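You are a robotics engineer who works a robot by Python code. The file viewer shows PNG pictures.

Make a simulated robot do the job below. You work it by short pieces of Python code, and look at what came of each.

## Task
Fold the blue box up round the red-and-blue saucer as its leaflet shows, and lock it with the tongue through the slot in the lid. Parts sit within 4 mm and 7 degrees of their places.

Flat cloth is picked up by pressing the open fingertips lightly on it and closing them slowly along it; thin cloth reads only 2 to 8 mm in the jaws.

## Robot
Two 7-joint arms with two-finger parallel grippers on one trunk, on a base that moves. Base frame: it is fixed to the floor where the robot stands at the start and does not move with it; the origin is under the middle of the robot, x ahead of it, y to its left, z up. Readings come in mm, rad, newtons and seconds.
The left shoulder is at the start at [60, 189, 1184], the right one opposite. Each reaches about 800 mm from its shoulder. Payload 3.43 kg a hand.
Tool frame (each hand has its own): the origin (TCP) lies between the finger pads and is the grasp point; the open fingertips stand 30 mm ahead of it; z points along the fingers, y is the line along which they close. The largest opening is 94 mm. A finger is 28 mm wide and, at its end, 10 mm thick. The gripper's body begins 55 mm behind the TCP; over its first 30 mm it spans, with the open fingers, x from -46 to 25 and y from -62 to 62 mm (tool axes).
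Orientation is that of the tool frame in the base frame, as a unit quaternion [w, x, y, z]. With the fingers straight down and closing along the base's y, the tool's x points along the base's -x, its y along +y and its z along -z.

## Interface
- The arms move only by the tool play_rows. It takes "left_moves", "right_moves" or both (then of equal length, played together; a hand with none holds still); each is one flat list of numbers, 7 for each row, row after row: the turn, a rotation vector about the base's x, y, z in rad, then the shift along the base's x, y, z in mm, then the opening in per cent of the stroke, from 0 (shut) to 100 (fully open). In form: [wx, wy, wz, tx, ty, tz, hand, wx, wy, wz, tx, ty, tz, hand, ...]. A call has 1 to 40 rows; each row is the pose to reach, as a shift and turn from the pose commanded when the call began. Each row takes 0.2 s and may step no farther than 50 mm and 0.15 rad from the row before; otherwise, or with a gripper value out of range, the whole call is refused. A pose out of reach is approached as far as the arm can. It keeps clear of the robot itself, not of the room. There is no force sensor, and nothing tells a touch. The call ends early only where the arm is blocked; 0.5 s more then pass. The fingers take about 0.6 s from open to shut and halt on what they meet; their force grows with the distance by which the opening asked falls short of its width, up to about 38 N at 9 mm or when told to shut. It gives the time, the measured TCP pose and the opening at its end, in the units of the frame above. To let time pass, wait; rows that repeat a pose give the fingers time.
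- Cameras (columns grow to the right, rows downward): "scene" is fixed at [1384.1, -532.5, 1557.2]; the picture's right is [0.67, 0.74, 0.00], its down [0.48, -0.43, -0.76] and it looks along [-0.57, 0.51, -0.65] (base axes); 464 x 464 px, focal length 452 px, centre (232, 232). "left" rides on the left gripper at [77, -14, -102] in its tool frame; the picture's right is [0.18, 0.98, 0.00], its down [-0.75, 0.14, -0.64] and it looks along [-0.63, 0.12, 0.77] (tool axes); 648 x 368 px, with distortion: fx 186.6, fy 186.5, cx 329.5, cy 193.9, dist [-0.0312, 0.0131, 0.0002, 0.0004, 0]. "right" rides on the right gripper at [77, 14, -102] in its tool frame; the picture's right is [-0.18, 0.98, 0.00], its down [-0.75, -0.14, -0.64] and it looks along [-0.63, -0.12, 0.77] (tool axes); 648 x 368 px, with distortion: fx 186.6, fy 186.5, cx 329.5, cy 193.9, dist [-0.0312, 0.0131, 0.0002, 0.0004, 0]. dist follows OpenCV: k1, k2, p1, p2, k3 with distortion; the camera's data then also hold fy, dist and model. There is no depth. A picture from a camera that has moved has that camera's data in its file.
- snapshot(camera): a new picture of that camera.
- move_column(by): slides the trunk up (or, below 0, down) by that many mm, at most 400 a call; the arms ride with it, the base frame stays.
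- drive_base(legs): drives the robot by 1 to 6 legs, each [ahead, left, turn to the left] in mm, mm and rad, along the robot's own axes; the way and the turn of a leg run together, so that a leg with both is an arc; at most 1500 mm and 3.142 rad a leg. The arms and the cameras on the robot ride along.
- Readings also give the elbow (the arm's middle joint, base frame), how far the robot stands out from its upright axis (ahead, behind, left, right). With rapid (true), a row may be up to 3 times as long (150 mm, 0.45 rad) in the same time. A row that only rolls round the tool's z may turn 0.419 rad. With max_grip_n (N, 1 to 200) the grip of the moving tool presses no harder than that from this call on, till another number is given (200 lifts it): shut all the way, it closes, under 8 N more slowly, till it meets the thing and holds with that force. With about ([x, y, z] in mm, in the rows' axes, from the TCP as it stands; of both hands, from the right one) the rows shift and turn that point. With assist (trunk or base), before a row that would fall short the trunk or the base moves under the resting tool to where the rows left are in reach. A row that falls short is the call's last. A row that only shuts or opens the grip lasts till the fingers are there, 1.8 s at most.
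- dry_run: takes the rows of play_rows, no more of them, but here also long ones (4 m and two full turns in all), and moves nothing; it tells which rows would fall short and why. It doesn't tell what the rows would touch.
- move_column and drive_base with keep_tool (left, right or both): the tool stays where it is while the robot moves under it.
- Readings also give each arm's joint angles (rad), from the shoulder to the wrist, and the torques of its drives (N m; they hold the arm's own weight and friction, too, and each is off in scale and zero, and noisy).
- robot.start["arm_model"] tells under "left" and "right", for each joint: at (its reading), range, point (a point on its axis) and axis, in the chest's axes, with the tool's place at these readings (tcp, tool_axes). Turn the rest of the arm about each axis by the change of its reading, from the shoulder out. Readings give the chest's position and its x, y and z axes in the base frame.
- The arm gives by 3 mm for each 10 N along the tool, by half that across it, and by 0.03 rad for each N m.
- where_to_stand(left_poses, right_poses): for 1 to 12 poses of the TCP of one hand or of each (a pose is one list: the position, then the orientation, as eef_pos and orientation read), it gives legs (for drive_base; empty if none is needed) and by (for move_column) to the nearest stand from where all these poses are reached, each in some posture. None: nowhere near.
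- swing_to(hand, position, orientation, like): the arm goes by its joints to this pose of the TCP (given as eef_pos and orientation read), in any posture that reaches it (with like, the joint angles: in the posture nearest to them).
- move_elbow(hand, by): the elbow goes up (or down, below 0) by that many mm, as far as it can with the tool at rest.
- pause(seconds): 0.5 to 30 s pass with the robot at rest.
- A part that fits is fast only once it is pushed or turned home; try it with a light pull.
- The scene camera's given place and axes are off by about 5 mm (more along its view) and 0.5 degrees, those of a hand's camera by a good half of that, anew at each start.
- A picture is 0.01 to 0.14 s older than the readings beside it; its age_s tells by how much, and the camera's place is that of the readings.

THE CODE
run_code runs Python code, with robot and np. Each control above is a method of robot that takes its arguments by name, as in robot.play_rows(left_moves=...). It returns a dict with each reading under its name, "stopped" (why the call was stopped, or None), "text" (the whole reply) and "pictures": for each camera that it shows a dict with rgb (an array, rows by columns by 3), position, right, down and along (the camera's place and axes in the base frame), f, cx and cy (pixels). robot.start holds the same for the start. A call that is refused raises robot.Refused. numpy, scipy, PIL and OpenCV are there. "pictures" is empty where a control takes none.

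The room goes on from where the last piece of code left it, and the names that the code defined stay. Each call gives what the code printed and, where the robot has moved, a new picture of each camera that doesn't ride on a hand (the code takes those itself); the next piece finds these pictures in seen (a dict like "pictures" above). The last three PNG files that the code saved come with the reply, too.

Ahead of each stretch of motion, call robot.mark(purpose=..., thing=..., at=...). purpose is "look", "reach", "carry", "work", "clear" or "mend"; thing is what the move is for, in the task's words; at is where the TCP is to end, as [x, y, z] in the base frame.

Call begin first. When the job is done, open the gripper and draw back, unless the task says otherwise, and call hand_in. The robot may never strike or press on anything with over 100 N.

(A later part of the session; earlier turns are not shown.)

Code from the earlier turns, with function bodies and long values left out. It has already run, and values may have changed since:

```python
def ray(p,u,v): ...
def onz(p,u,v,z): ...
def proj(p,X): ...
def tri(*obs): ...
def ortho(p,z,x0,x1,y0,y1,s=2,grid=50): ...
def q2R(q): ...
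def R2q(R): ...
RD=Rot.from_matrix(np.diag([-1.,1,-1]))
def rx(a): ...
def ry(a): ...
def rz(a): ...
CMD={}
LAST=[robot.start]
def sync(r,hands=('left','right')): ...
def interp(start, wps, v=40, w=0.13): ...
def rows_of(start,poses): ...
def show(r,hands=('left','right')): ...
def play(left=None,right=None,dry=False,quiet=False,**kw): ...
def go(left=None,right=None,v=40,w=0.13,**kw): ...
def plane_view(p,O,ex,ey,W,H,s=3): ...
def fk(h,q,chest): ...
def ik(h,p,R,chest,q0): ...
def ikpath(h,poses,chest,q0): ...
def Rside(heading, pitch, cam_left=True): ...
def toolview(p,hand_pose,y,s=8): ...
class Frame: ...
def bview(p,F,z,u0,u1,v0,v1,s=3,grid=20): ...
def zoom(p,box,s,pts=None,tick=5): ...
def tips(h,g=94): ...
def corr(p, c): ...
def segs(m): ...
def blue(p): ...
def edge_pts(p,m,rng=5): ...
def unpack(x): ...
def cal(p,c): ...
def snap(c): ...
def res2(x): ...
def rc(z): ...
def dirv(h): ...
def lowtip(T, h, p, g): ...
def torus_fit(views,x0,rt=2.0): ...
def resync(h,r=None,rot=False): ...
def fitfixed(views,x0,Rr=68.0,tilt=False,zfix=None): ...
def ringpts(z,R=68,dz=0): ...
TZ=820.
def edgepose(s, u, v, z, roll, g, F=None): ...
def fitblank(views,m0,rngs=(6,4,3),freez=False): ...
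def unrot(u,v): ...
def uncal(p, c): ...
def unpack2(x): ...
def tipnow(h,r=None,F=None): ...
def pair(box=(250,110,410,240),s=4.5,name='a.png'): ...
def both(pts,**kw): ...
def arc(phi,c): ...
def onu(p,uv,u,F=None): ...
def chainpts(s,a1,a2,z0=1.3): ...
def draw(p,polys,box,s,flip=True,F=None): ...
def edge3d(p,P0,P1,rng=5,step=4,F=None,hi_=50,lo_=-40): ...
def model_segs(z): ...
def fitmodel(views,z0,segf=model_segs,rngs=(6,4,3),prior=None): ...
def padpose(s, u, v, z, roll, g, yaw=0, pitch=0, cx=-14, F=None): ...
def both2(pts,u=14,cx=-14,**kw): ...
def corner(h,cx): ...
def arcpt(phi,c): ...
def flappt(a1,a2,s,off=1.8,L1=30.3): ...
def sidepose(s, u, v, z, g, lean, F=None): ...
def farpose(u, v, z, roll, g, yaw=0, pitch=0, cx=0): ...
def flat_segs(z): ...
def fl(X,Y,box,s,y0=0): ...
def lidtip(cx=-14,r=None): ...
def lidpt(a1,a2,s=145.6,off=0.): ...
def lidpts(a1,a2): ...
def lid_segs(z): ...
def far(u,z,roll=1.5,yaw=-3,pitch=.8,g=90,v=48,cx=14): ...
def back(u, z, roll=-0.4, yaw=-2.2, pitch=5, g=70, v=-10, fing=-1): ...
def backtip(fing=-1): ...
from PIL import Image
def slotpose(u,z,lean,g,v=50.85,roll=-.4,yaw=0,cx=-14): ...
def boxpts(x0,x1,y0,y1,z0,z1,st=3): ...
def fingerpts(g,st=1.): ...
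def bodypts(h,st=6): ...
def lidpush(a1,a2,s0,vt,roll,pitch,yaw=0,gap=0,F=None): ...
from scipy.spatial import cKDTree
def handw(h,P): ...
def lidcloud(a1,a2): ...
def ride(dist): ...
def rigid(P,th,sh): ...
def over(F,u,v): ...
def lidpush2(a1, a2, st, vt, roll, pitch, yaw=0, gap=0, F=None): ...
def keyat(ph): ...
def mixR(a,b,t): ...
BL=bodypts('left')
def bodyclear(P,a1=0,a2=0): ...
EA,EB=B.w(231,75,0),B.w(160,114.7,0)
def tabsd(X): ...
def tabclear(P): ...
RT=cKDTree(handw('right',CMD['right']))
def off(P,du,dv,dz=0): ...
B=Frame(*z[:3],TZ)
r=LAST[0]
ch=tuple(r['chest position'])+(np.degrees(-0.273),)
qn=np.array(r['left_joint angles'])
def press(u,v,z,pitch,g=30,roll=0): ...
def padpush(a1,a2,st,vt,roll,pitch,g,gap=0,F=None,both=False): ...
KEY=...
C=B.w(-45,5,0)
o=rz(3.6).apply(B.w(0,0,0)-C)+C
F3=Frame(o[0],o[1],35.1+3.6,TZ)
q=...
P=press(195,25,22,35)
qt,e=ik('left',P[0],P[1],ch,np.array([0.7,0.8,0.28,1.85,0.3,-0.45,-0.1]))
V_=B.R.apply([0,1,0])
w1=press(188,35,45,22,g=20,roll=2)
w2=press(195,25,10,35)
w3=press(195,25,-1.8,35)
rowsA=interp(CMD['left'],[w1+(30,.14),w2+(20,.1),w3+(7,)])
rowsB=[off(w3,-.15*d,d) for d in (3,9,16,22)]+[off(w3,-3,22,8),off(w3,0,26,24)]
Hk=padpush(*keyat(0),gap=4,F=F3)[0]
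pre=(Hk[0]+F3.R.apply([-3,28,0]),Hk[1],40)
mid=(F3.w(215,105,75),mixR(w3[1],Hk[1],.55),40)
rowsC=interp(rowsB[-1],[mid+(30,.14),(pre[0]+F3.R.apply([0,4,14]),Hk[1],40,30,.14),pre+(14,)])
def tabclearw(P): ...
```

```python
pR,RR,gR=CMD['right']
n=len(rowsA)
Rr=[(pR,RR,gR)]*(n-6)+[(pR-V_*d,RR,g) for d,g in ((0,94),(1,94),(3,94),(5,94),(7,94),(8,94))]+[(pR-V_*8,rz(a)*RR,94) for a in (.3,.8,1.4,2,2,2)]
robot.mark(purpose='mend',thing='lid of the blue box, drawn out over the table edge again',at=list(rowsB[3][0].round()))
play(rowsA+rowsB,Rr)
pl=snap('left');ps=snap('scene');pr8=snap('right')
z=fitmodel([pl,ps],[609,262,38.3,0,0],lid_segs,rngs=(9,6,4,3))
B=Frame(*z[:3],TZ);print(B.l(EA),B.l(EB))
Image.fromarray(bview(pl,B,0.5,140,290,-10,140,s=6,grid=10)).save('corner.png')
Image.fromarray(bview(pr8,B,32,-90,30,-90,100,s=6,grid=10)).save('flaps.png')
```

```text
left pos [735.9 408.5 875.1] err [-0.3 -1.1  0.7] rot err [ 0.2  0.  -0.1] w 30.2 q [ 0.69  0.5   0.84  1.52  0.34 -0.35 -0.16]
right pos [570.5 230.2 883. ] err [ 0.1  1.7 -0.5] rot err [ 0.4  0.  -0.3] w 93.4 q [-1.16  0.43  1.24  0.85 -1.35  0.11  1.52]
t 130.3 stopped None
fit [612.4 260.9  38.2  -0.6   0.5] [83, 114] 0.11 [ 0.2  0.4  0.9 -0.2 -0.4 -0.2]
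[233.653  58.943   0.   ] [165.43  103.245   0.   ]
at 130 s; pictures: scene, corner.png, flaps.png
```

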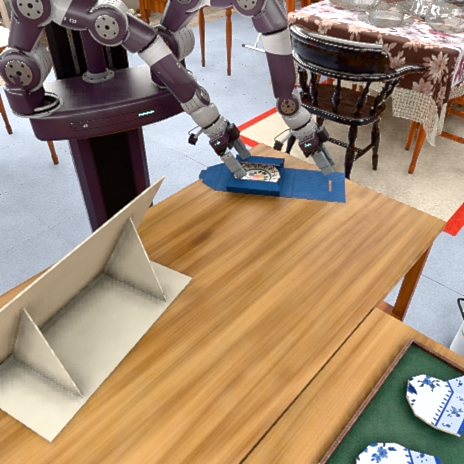

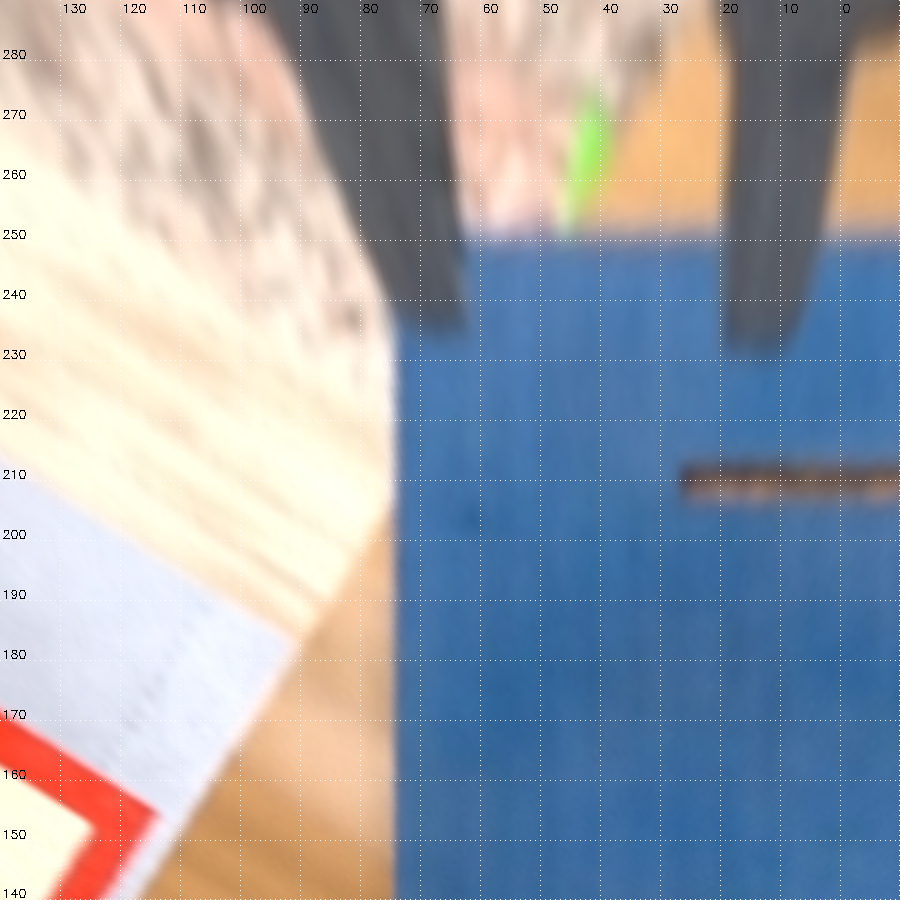

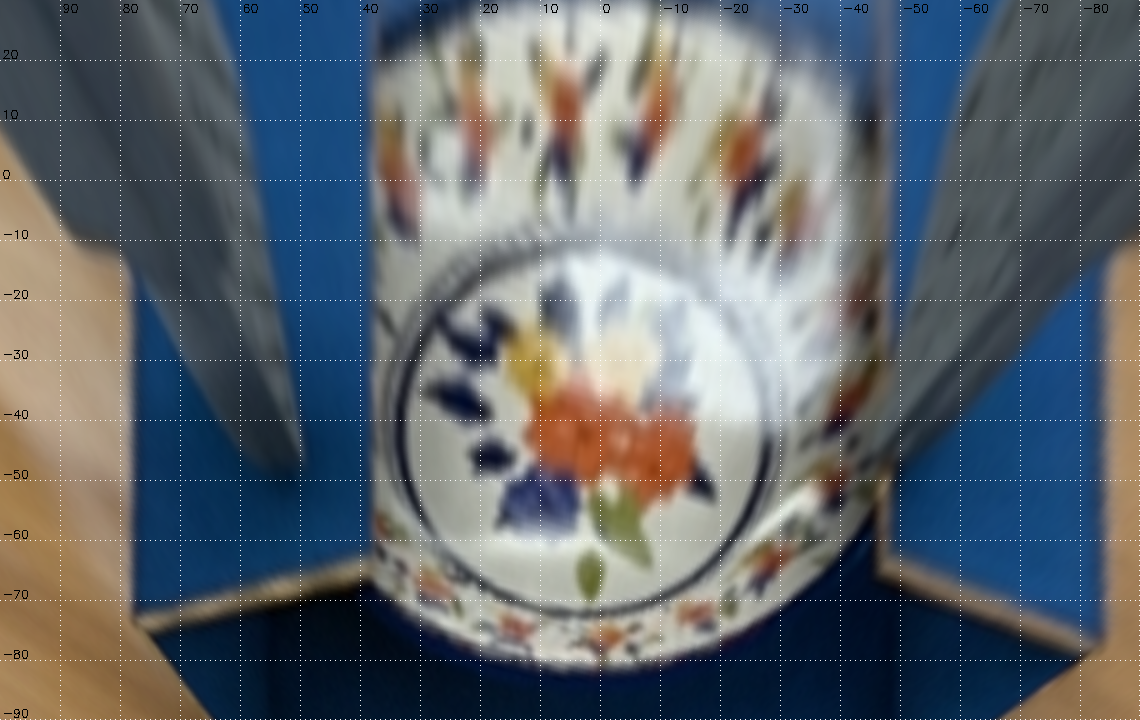

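```python
V_=B.R.apply([0,1,0]);U_=B.R.apply([1,0,0])
EA,EB=B.w(207,75,0),B.w(140,117.5,0)
KEY[:3,2]=(141,140,137);KEY[:3,3]=(65,65,64)
Hk=padpush(*keyat(0),gap=3.5)[0];print(padpush(*keyat(0),gap=3.5)[1:],tabclearw(Hk))
pre=off(Hk,-3,20)
mid=(B.w(218,100,72),mixR(CMD['left'][1],Hk[1],.55),40)
rowsC=interp(CMD['left'],[mid+(30,.145),off(pre,0,4,12)+(30,.145),pre+(14,)])
print([round(tabclearw(P)) for P in rowsC])
d=play(rowsC+[Hk]+[padpush(*keyat(ph))[0] for ph in (16,30,50,75,100)],dry=True)
if 'every row' in d['text']:
    robot.mark(purpose='reach',thing='lid of the blue box',at=list(Hk[0].round()))
    play(rowsC)
    pl=snap('left');ps=snap('scene')
    edge=[B.l(EB),B.l(EA+(EA-EB)*.9)]
    tgt=B.l(Hk[0]+Hk[1].apply([[14,20,0],[14,20,29.5],[-14,20,29.5],[-14,20,0]]))
    Image.fromarray(draw(pl,[lidpts(0,0),edge,tgt],(230,60,450,230),6)).save('hook.png')
    Image.fromarray(zoom(ps,(240,110,400,220),8,None,0)).save('sc.png')
```

```text
(array([248.5  ,  65.   ,  -5.202]), array([ 4.   , 20.   , 18.897]), np.float64(134.39205358427142)) 1.0282444067897183
[22, 22, 23, 27, 31, 37, 31, 26, 23, 21, 20, 16]
every row is in reach
left pos [731.7 492.8 839.4] err [ 0.2 -1.4 -0. ] rot err [-0.2 -0.1 -0.2] w 40.3 q [ 1.31  1.62  0.1   0.88 -1.75 -1.48  2.06]
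t 133.1 stopped None
at 133 s; pictures: scene, hook.png, sc.png
```

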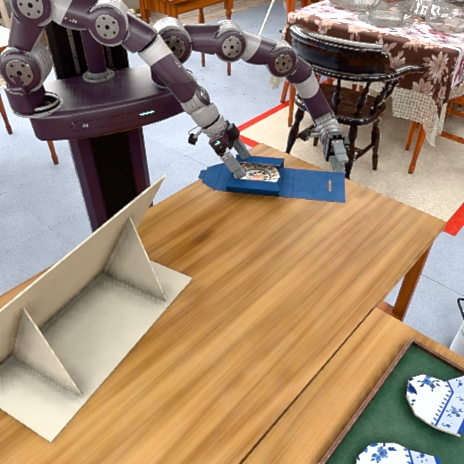

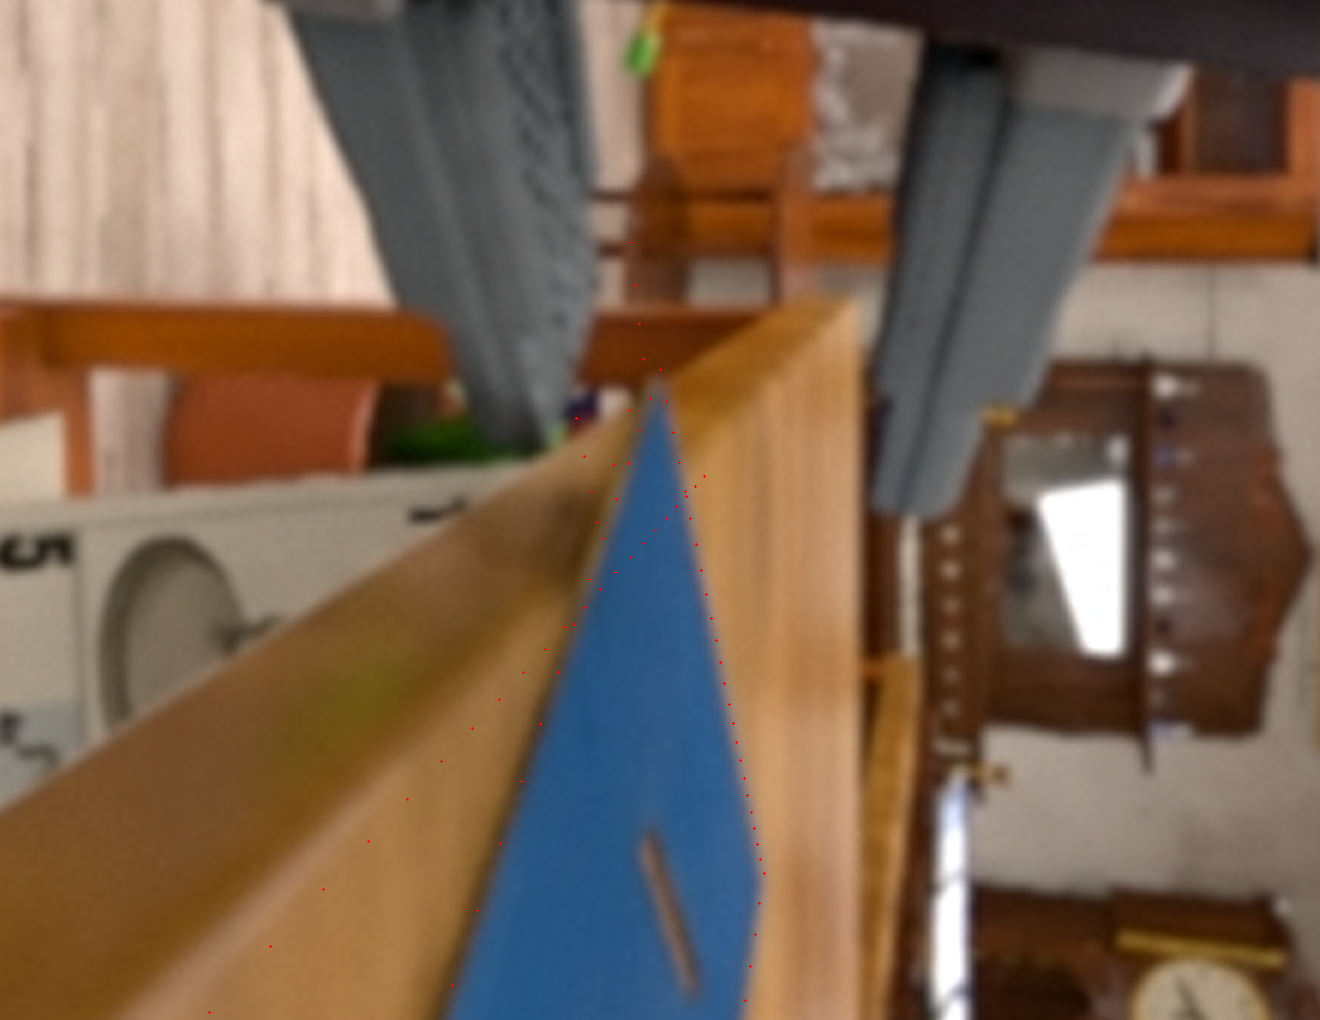

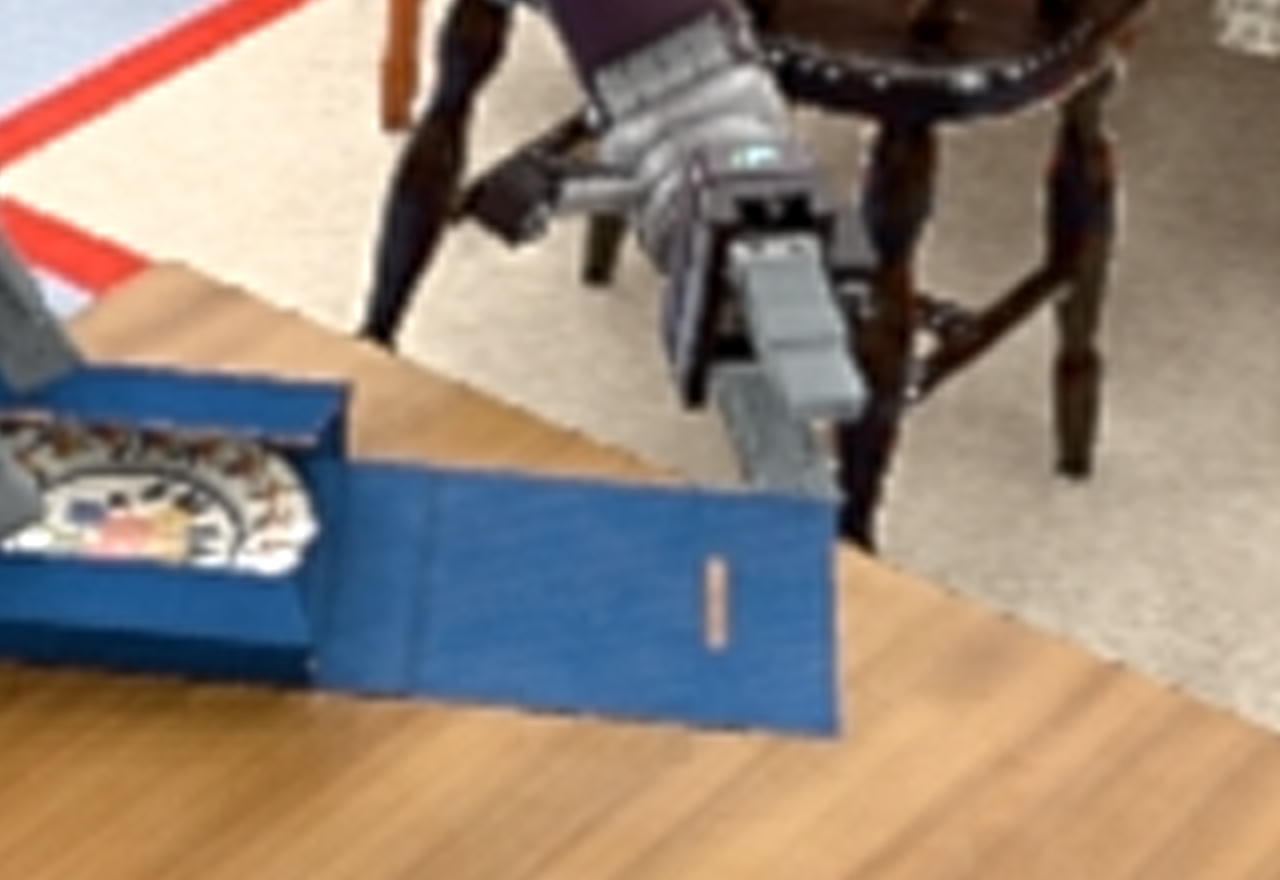

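```python
tq0=np.array(LAST[0]['left_joint torques'])
rows=[off(Hk,0,9),off(Hk,.5,2)]
for ph in (1,4,8,12,16):
    k=keyat(ph);k[3]+=2*max(0,1-ph/40);rows.append(padpush(*k)[0])
robot.mark(purpose='work',thing='lid of the blue box',at=list(rows[-1][0].round()))
play(rows)
print(tq0,LAST[0]['left_joint torques'])
pl=snap('left');ps=snap('scene');pr9=snap('right')
z=fitmodel([pl,ps],[612.4,260.9,38.2,10,6],lid_segs,rngs=(9,6,4,3))
Image.fromarray(draw(ps,[lidpts(*z[3:5])],(180,80,400,230),6,flip=False)).save('sc.png')
Image.fromarray(np.vstack([pr9['rgb'][::-1,::-1],pl['rgb'][::-1,::-1]])).resize((1296,1472),Image.LANCZOS).save('cmp.png')
```

```text
left pos [740.7 476.7 881.3] err [-0.2 -0.2 -1.3] rot err [0.1 0.  0. ] w 40.4 q [ 1.27  1.44  0.14  1.03 -1.76 -1.48  2.05]
t 135.0 stopped None
[  0.74 -22.96  -6.07  -2.88   0.51  -1.01   0.03] [0.66, -22.61, -6.68, -3.37, 0.45, -1.39, 0.09]
fit [612.8 260.3  38.2   8.    8. ] [81, 91] 0.15 [ 0.2  0.7  0.4 -0.2 -0.7 -0.2]
at 135 s; pictures: scene, sc.png, cmp.png
```

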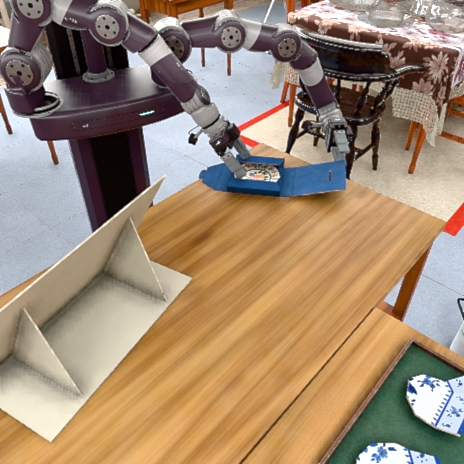

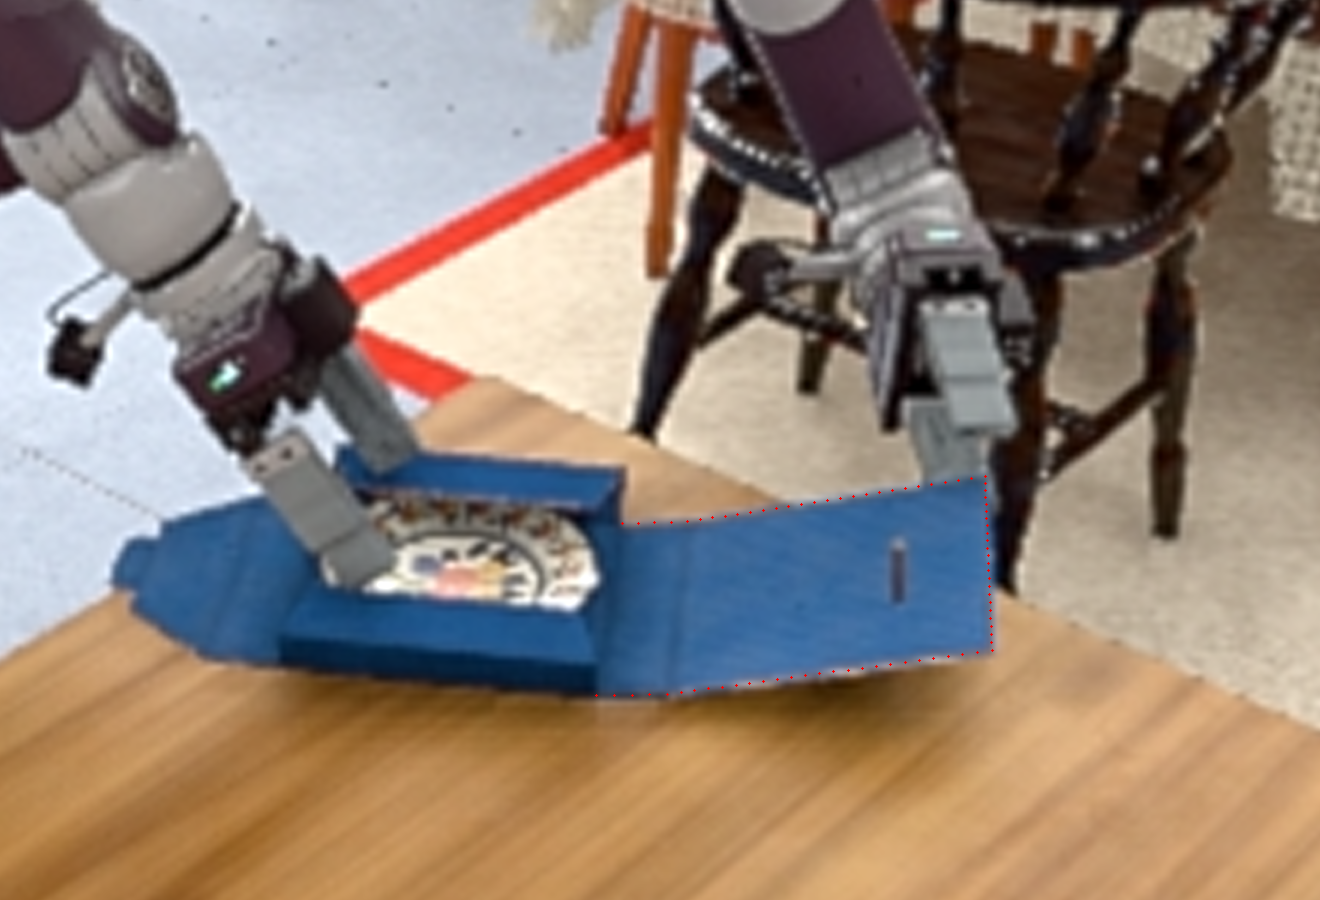

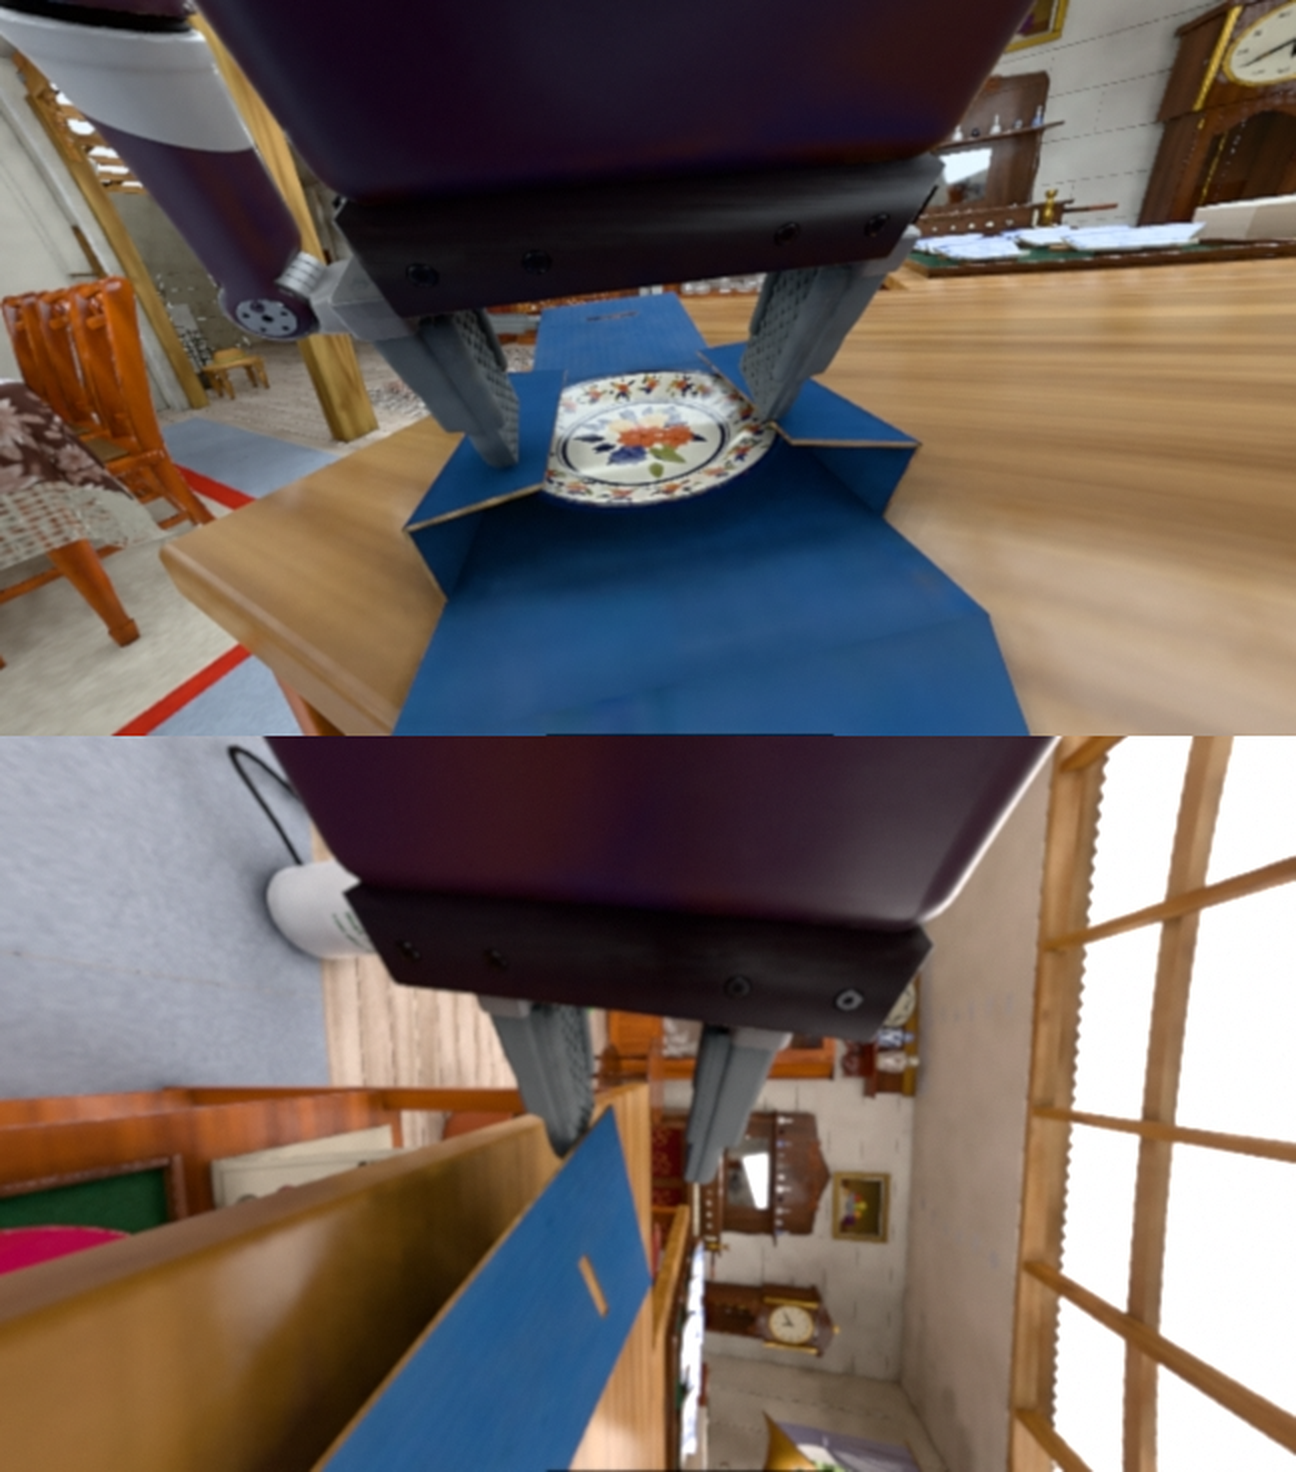

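```python
a=zoom(pr8,(170,60,470,230),4.5,None,10)[::-1,::-1];b=zoom(pr9,(170,60,470,230),4.5,None,10)[::-1,::-1]
Image.fromarray(np.vstack([a,b])).save('cmp.png')
Image.fromarray(pl['rgb']).resize((1296,736),Image.LANCZOS).rotate(90,expand=True).save('left_big.png')
```

```text
at 135 s; pictures: cmp.png, left_big.png
```

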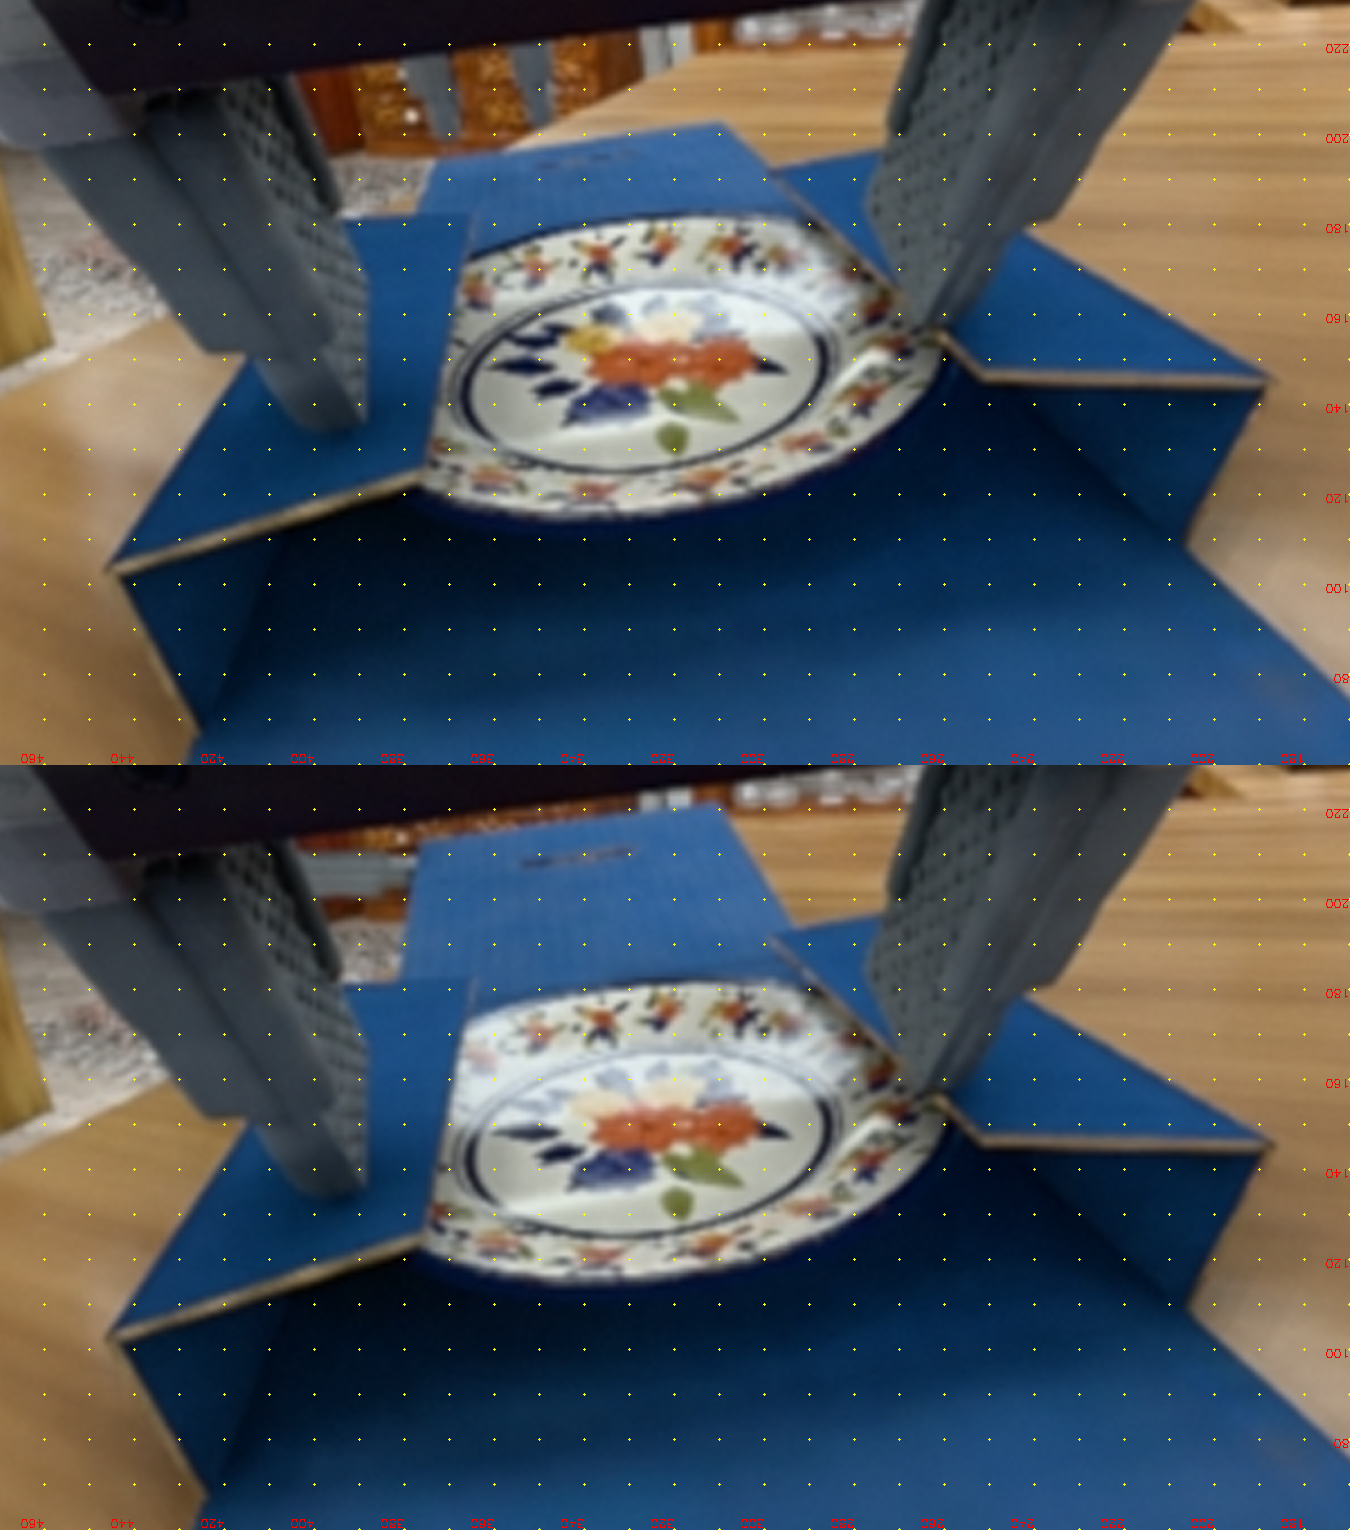

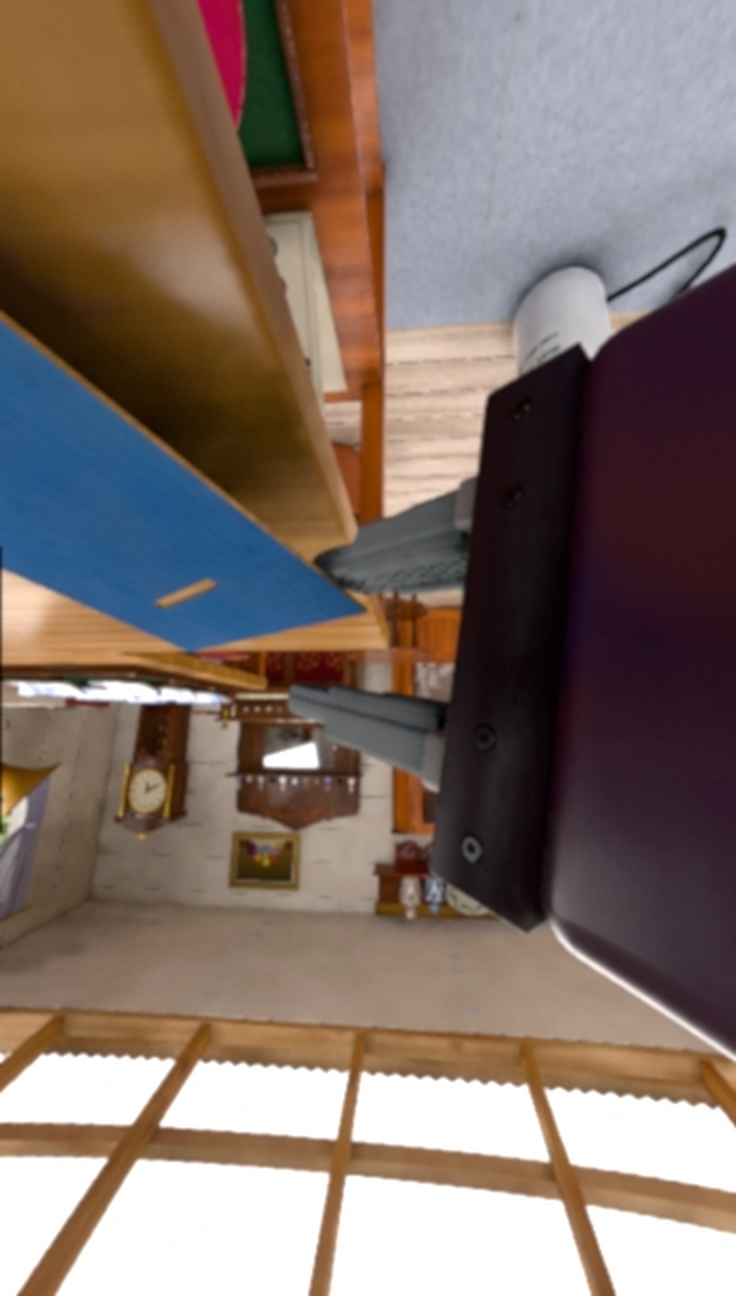

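```python
r=LAST[0];Pm=np.array(r['left_eef_pos']);Rm=q2R(r['left_orientation'])
B=Frame(612.8,260.3,38.2,TZ)
f=lambda L:B.l(Pm+Rm.apply(L))
polys=[f([[14,21,0],[14,21,29.5],[14,29,29.5],[14,30,8]]),lidpts(8,8)]
Image.fromarray(draw(pl,polys,(320,120,400,200),14)).save('hook.png')
print(f([[14,20,29.5],[-14,20,29.5],[14,20,15]]).round(1))
```

```text
[[226.8  63.2  36. ]
 [254.2  68.9  37.1]
 [223.8  77.1  38.5]]
at 135 s; pictures: hook.png
```

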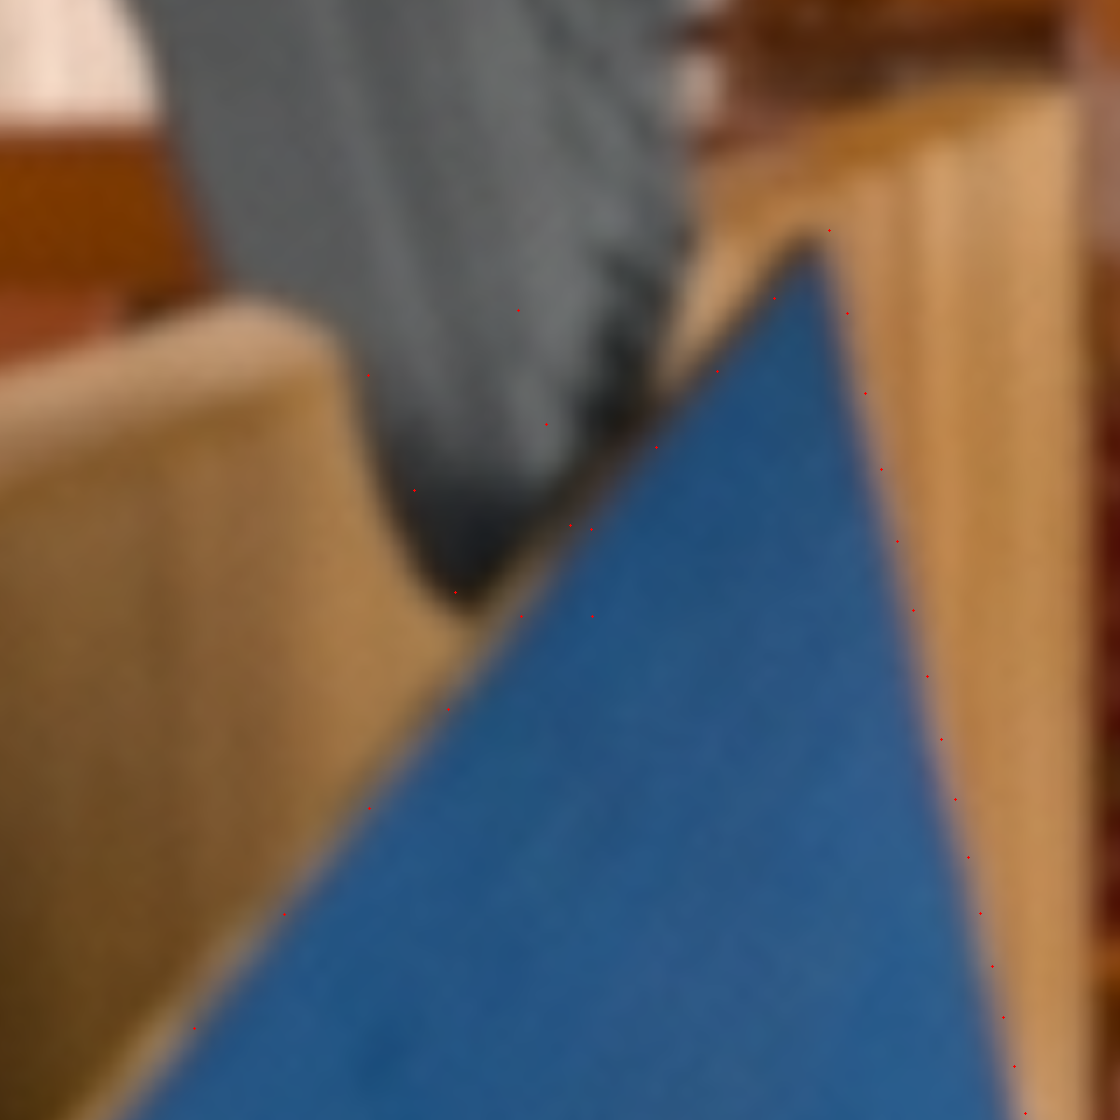

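```python
rows=[]
for ph in (21,28,36,45,54,63,72,81,90):
    k=keyat(ph);k[3]+=2*max(0,1-ph/40);rows.append(padpush(*k)[0])
robot.mark(purpose='work',thing='lid of the blue box',at=list(rows[-1][0].round()))
play(rows)
print(LAST[0]['left_joint torques'])
pl=snap('left');ps=snap('scene');pr10=snap('right')
z=fitmodel([pl,ps],[612.8,260.3,38.2,52,38],lid_segs,rngs=(9,6,4,3))
Image.fromarray(draw(ps,[lidpts(*z[3:5])],(180,60,400,230),6,flip=False)).save('sc.png')
Image.fromarray(np.vstack([pr10['rgb'][::-1,::-1],pl['rgb'][::-1,::-1]])).resize((1296,1472),Image.LANCZOS).save('cmp.png')
```

```text
left pos [ 649.5  387.1 1002.6] err [-0.8 -1.4 -2. ] rot err [-0.1  0.   0.1] w 40.3 q [ 1.3   0.7   0.32  1.76 -2.   -1.28  1.9 ]
t 137.3 stopped None
[0.44, -16.27, -5.53, -2.14, 0.07, -1.27, 0.06]
fit [613.6 259.3  37.9  78.    7.5] [100, 26] 0.31 [-0.3  0.4  3.4  0.3 -0.4 -0.9]
at 137 s; pictures: scene, sc.png, cmp.png
```

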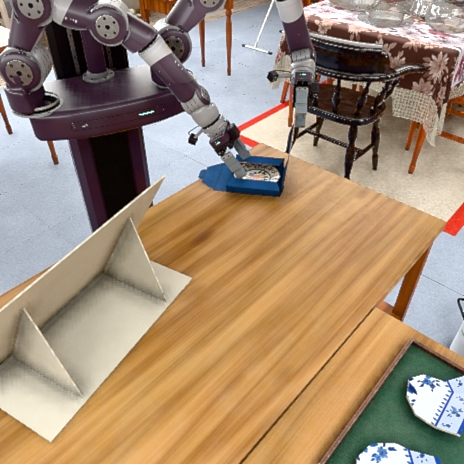

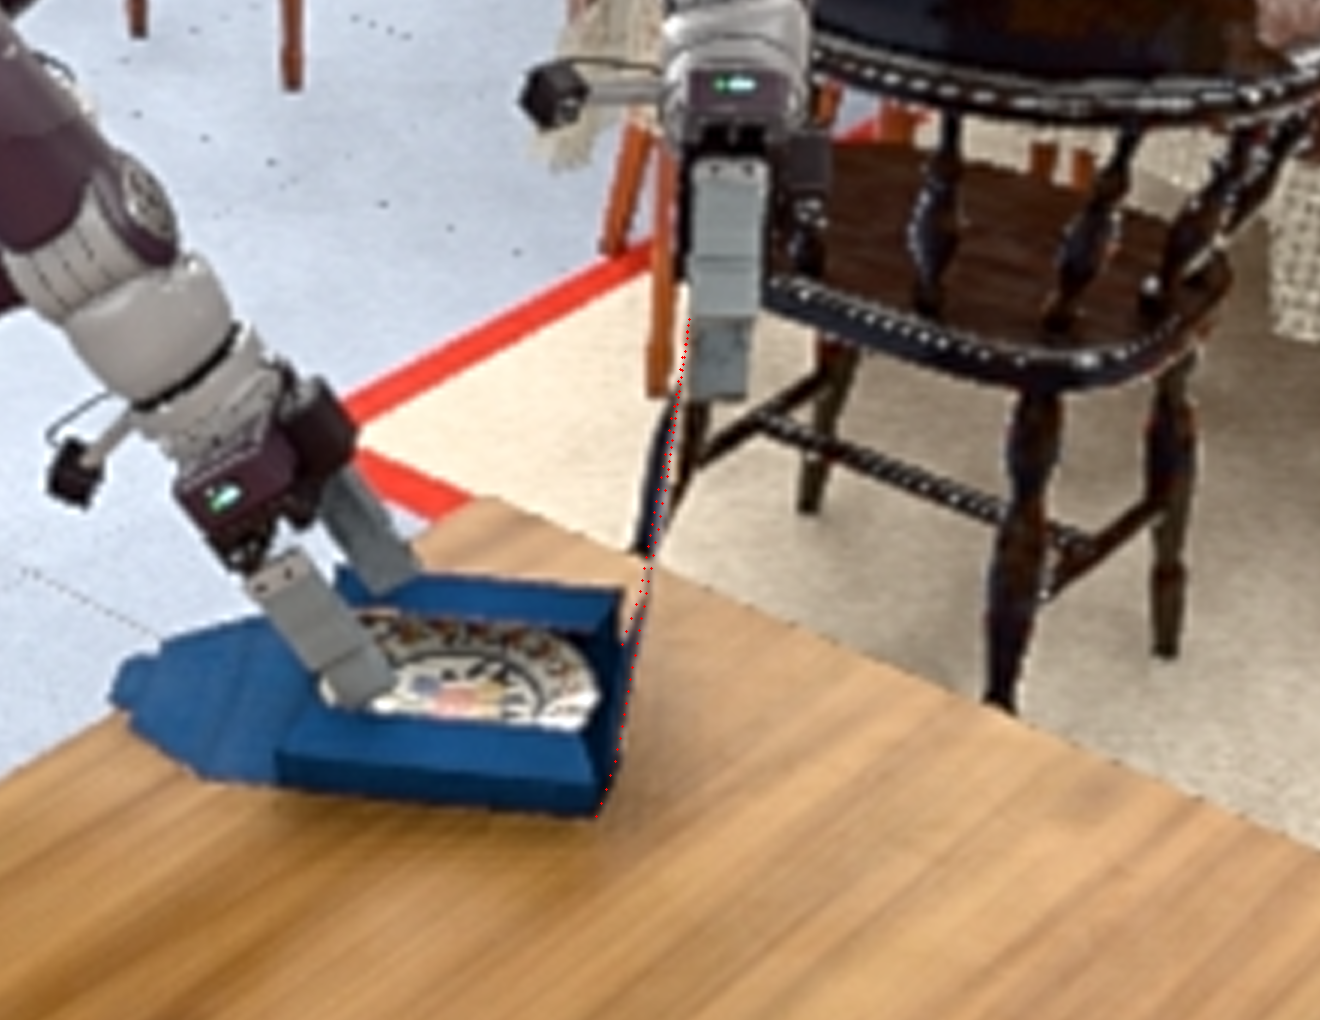

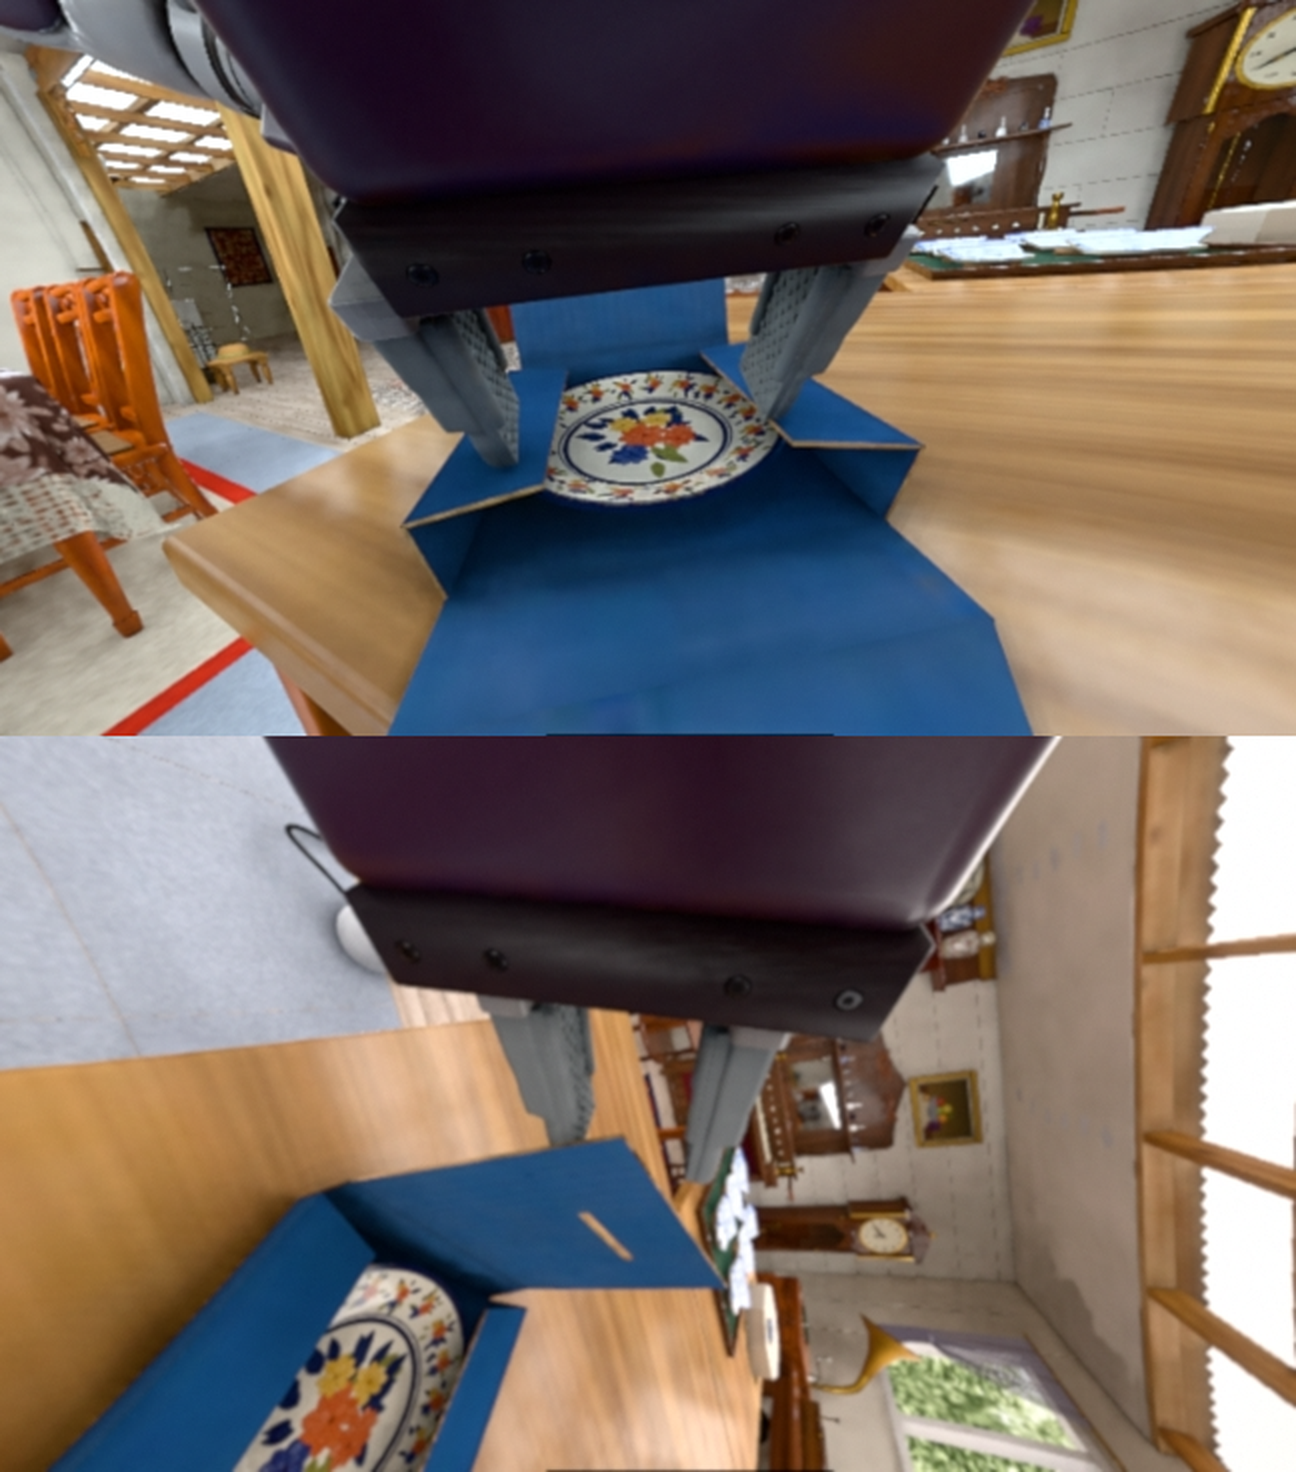

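```python
def lid2(z):
    return lid_segs(z)
z=fitmodel([pl,pr10],[613.3,259.8,38.0,76,11],lid_segs,rngs=(4,3,3))
B=Frame(613.3,259.6,38.0,TZ)
Image.fromarray(np.vstack([draw(pl,[lidpts(*z[3:5]),chainpts(1,90,90),chainpts(-1,90,90)],(240,0,560,200),4),draw(pr10,[lidpts(*z[3:5])],(170,60,490,240),4)])).save('cmp.png')
r=LAST[0];Pm=np.array(r['left_eef_pos']);Rm=q2R(r['left_orientation']);print(B.l(Pm+Rm.apply([[14,20,29.5],[14,20,15],[0,20,29.5]])).round(1), B.l(CMD['left'][0]+CMD['left'][1].apply([0,20,29.5])))
RT=cKDTree(handw('right',CMD['right']))
KEY=np.array([ # a1,a2,st,vt,roll,pitch,g
 (76,11,122,58.8,66,3,40),(84,12,122,58,62,3,40),(89,16,121,57,58,3,40),(90,24,118,56,54,3,18),(90,32,110,55,50,3,0),(90,39,96,54,47,3,0),(90,45,82,53,44,3,0),(90,50,72,52,42,3,0),(90,60,64,52,42,3,0),(90,90,58,52,42,3,0)],float)
for ph in (87,96,105,110,114,122,129,135,140,145,150):
    k=keyat(ph);P,T,c,s=padpush(*k,both=ph>108)
    print(ph,'tip',T.round(0),'c',c.round(0),'s',round(s),'hands',RT.query(handw('left',P))[0].min().round(),'lid-right',RT.query(lidcloud(*k[:2]))[0].min().round())
```

```text
fit [612.8 259.3  38.1  77.3   8.2] [99, 28] 0.3 [-0.1  0.5  2.9  0.1 -0.5 -1.5]
[[ 94.6  58.6 152.1]
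 [ 93.8  71.9 158. ]
 [108.6  59.4 152.4]] [110.12   60.044 154.393]
87 tip [106.  59. 154.] c [14. 21. 13.] s 127 hands 128.0 lid-right 106.0
96 tip [ 82.  58. 157.] c [14. 29. 23.] s 118 hands 115.0 lid-right 99.0
105 tip [ 61.  57. 155.] c [14. 30. 29.] s 116 hands 96.0 lid-right 90.0
110 tip [ 51.  56. 152.] c [14. 24. 30.] s 116 hands 86.0 lid-right 78.0
114 tip [ 43.  56. 149.] c [14. 19. 30.] s 116 hands 78.0 lid-right 68.0
122 tip [ 32.  55. 136.] c [14. 10. 30.] s 111 hands 66.0 lid-right 48.0
129 tip [ 28.  54. 119.] c [14. 10. 30.] s 99 hands 60.0 lid-right 30.0
135 tip [ 29.  53. 103.] c [14. 10. 30.] s 87 hands 50.0 lid-right 17.0
140 tip [30. 52. 92.] c [14. 10. 30.] s 78 hands 44.0 lid-right 11.0
145 tip [28. 52. 85.] c [14. 10. 30.] s 75 hands 43.0 lid-right 15.0
150 tip [27. 52. 78.] c [14. 10. 30.] s 72 hands 42.0 lid-right 10.0
at 137 s; pictures: cmp.png
```

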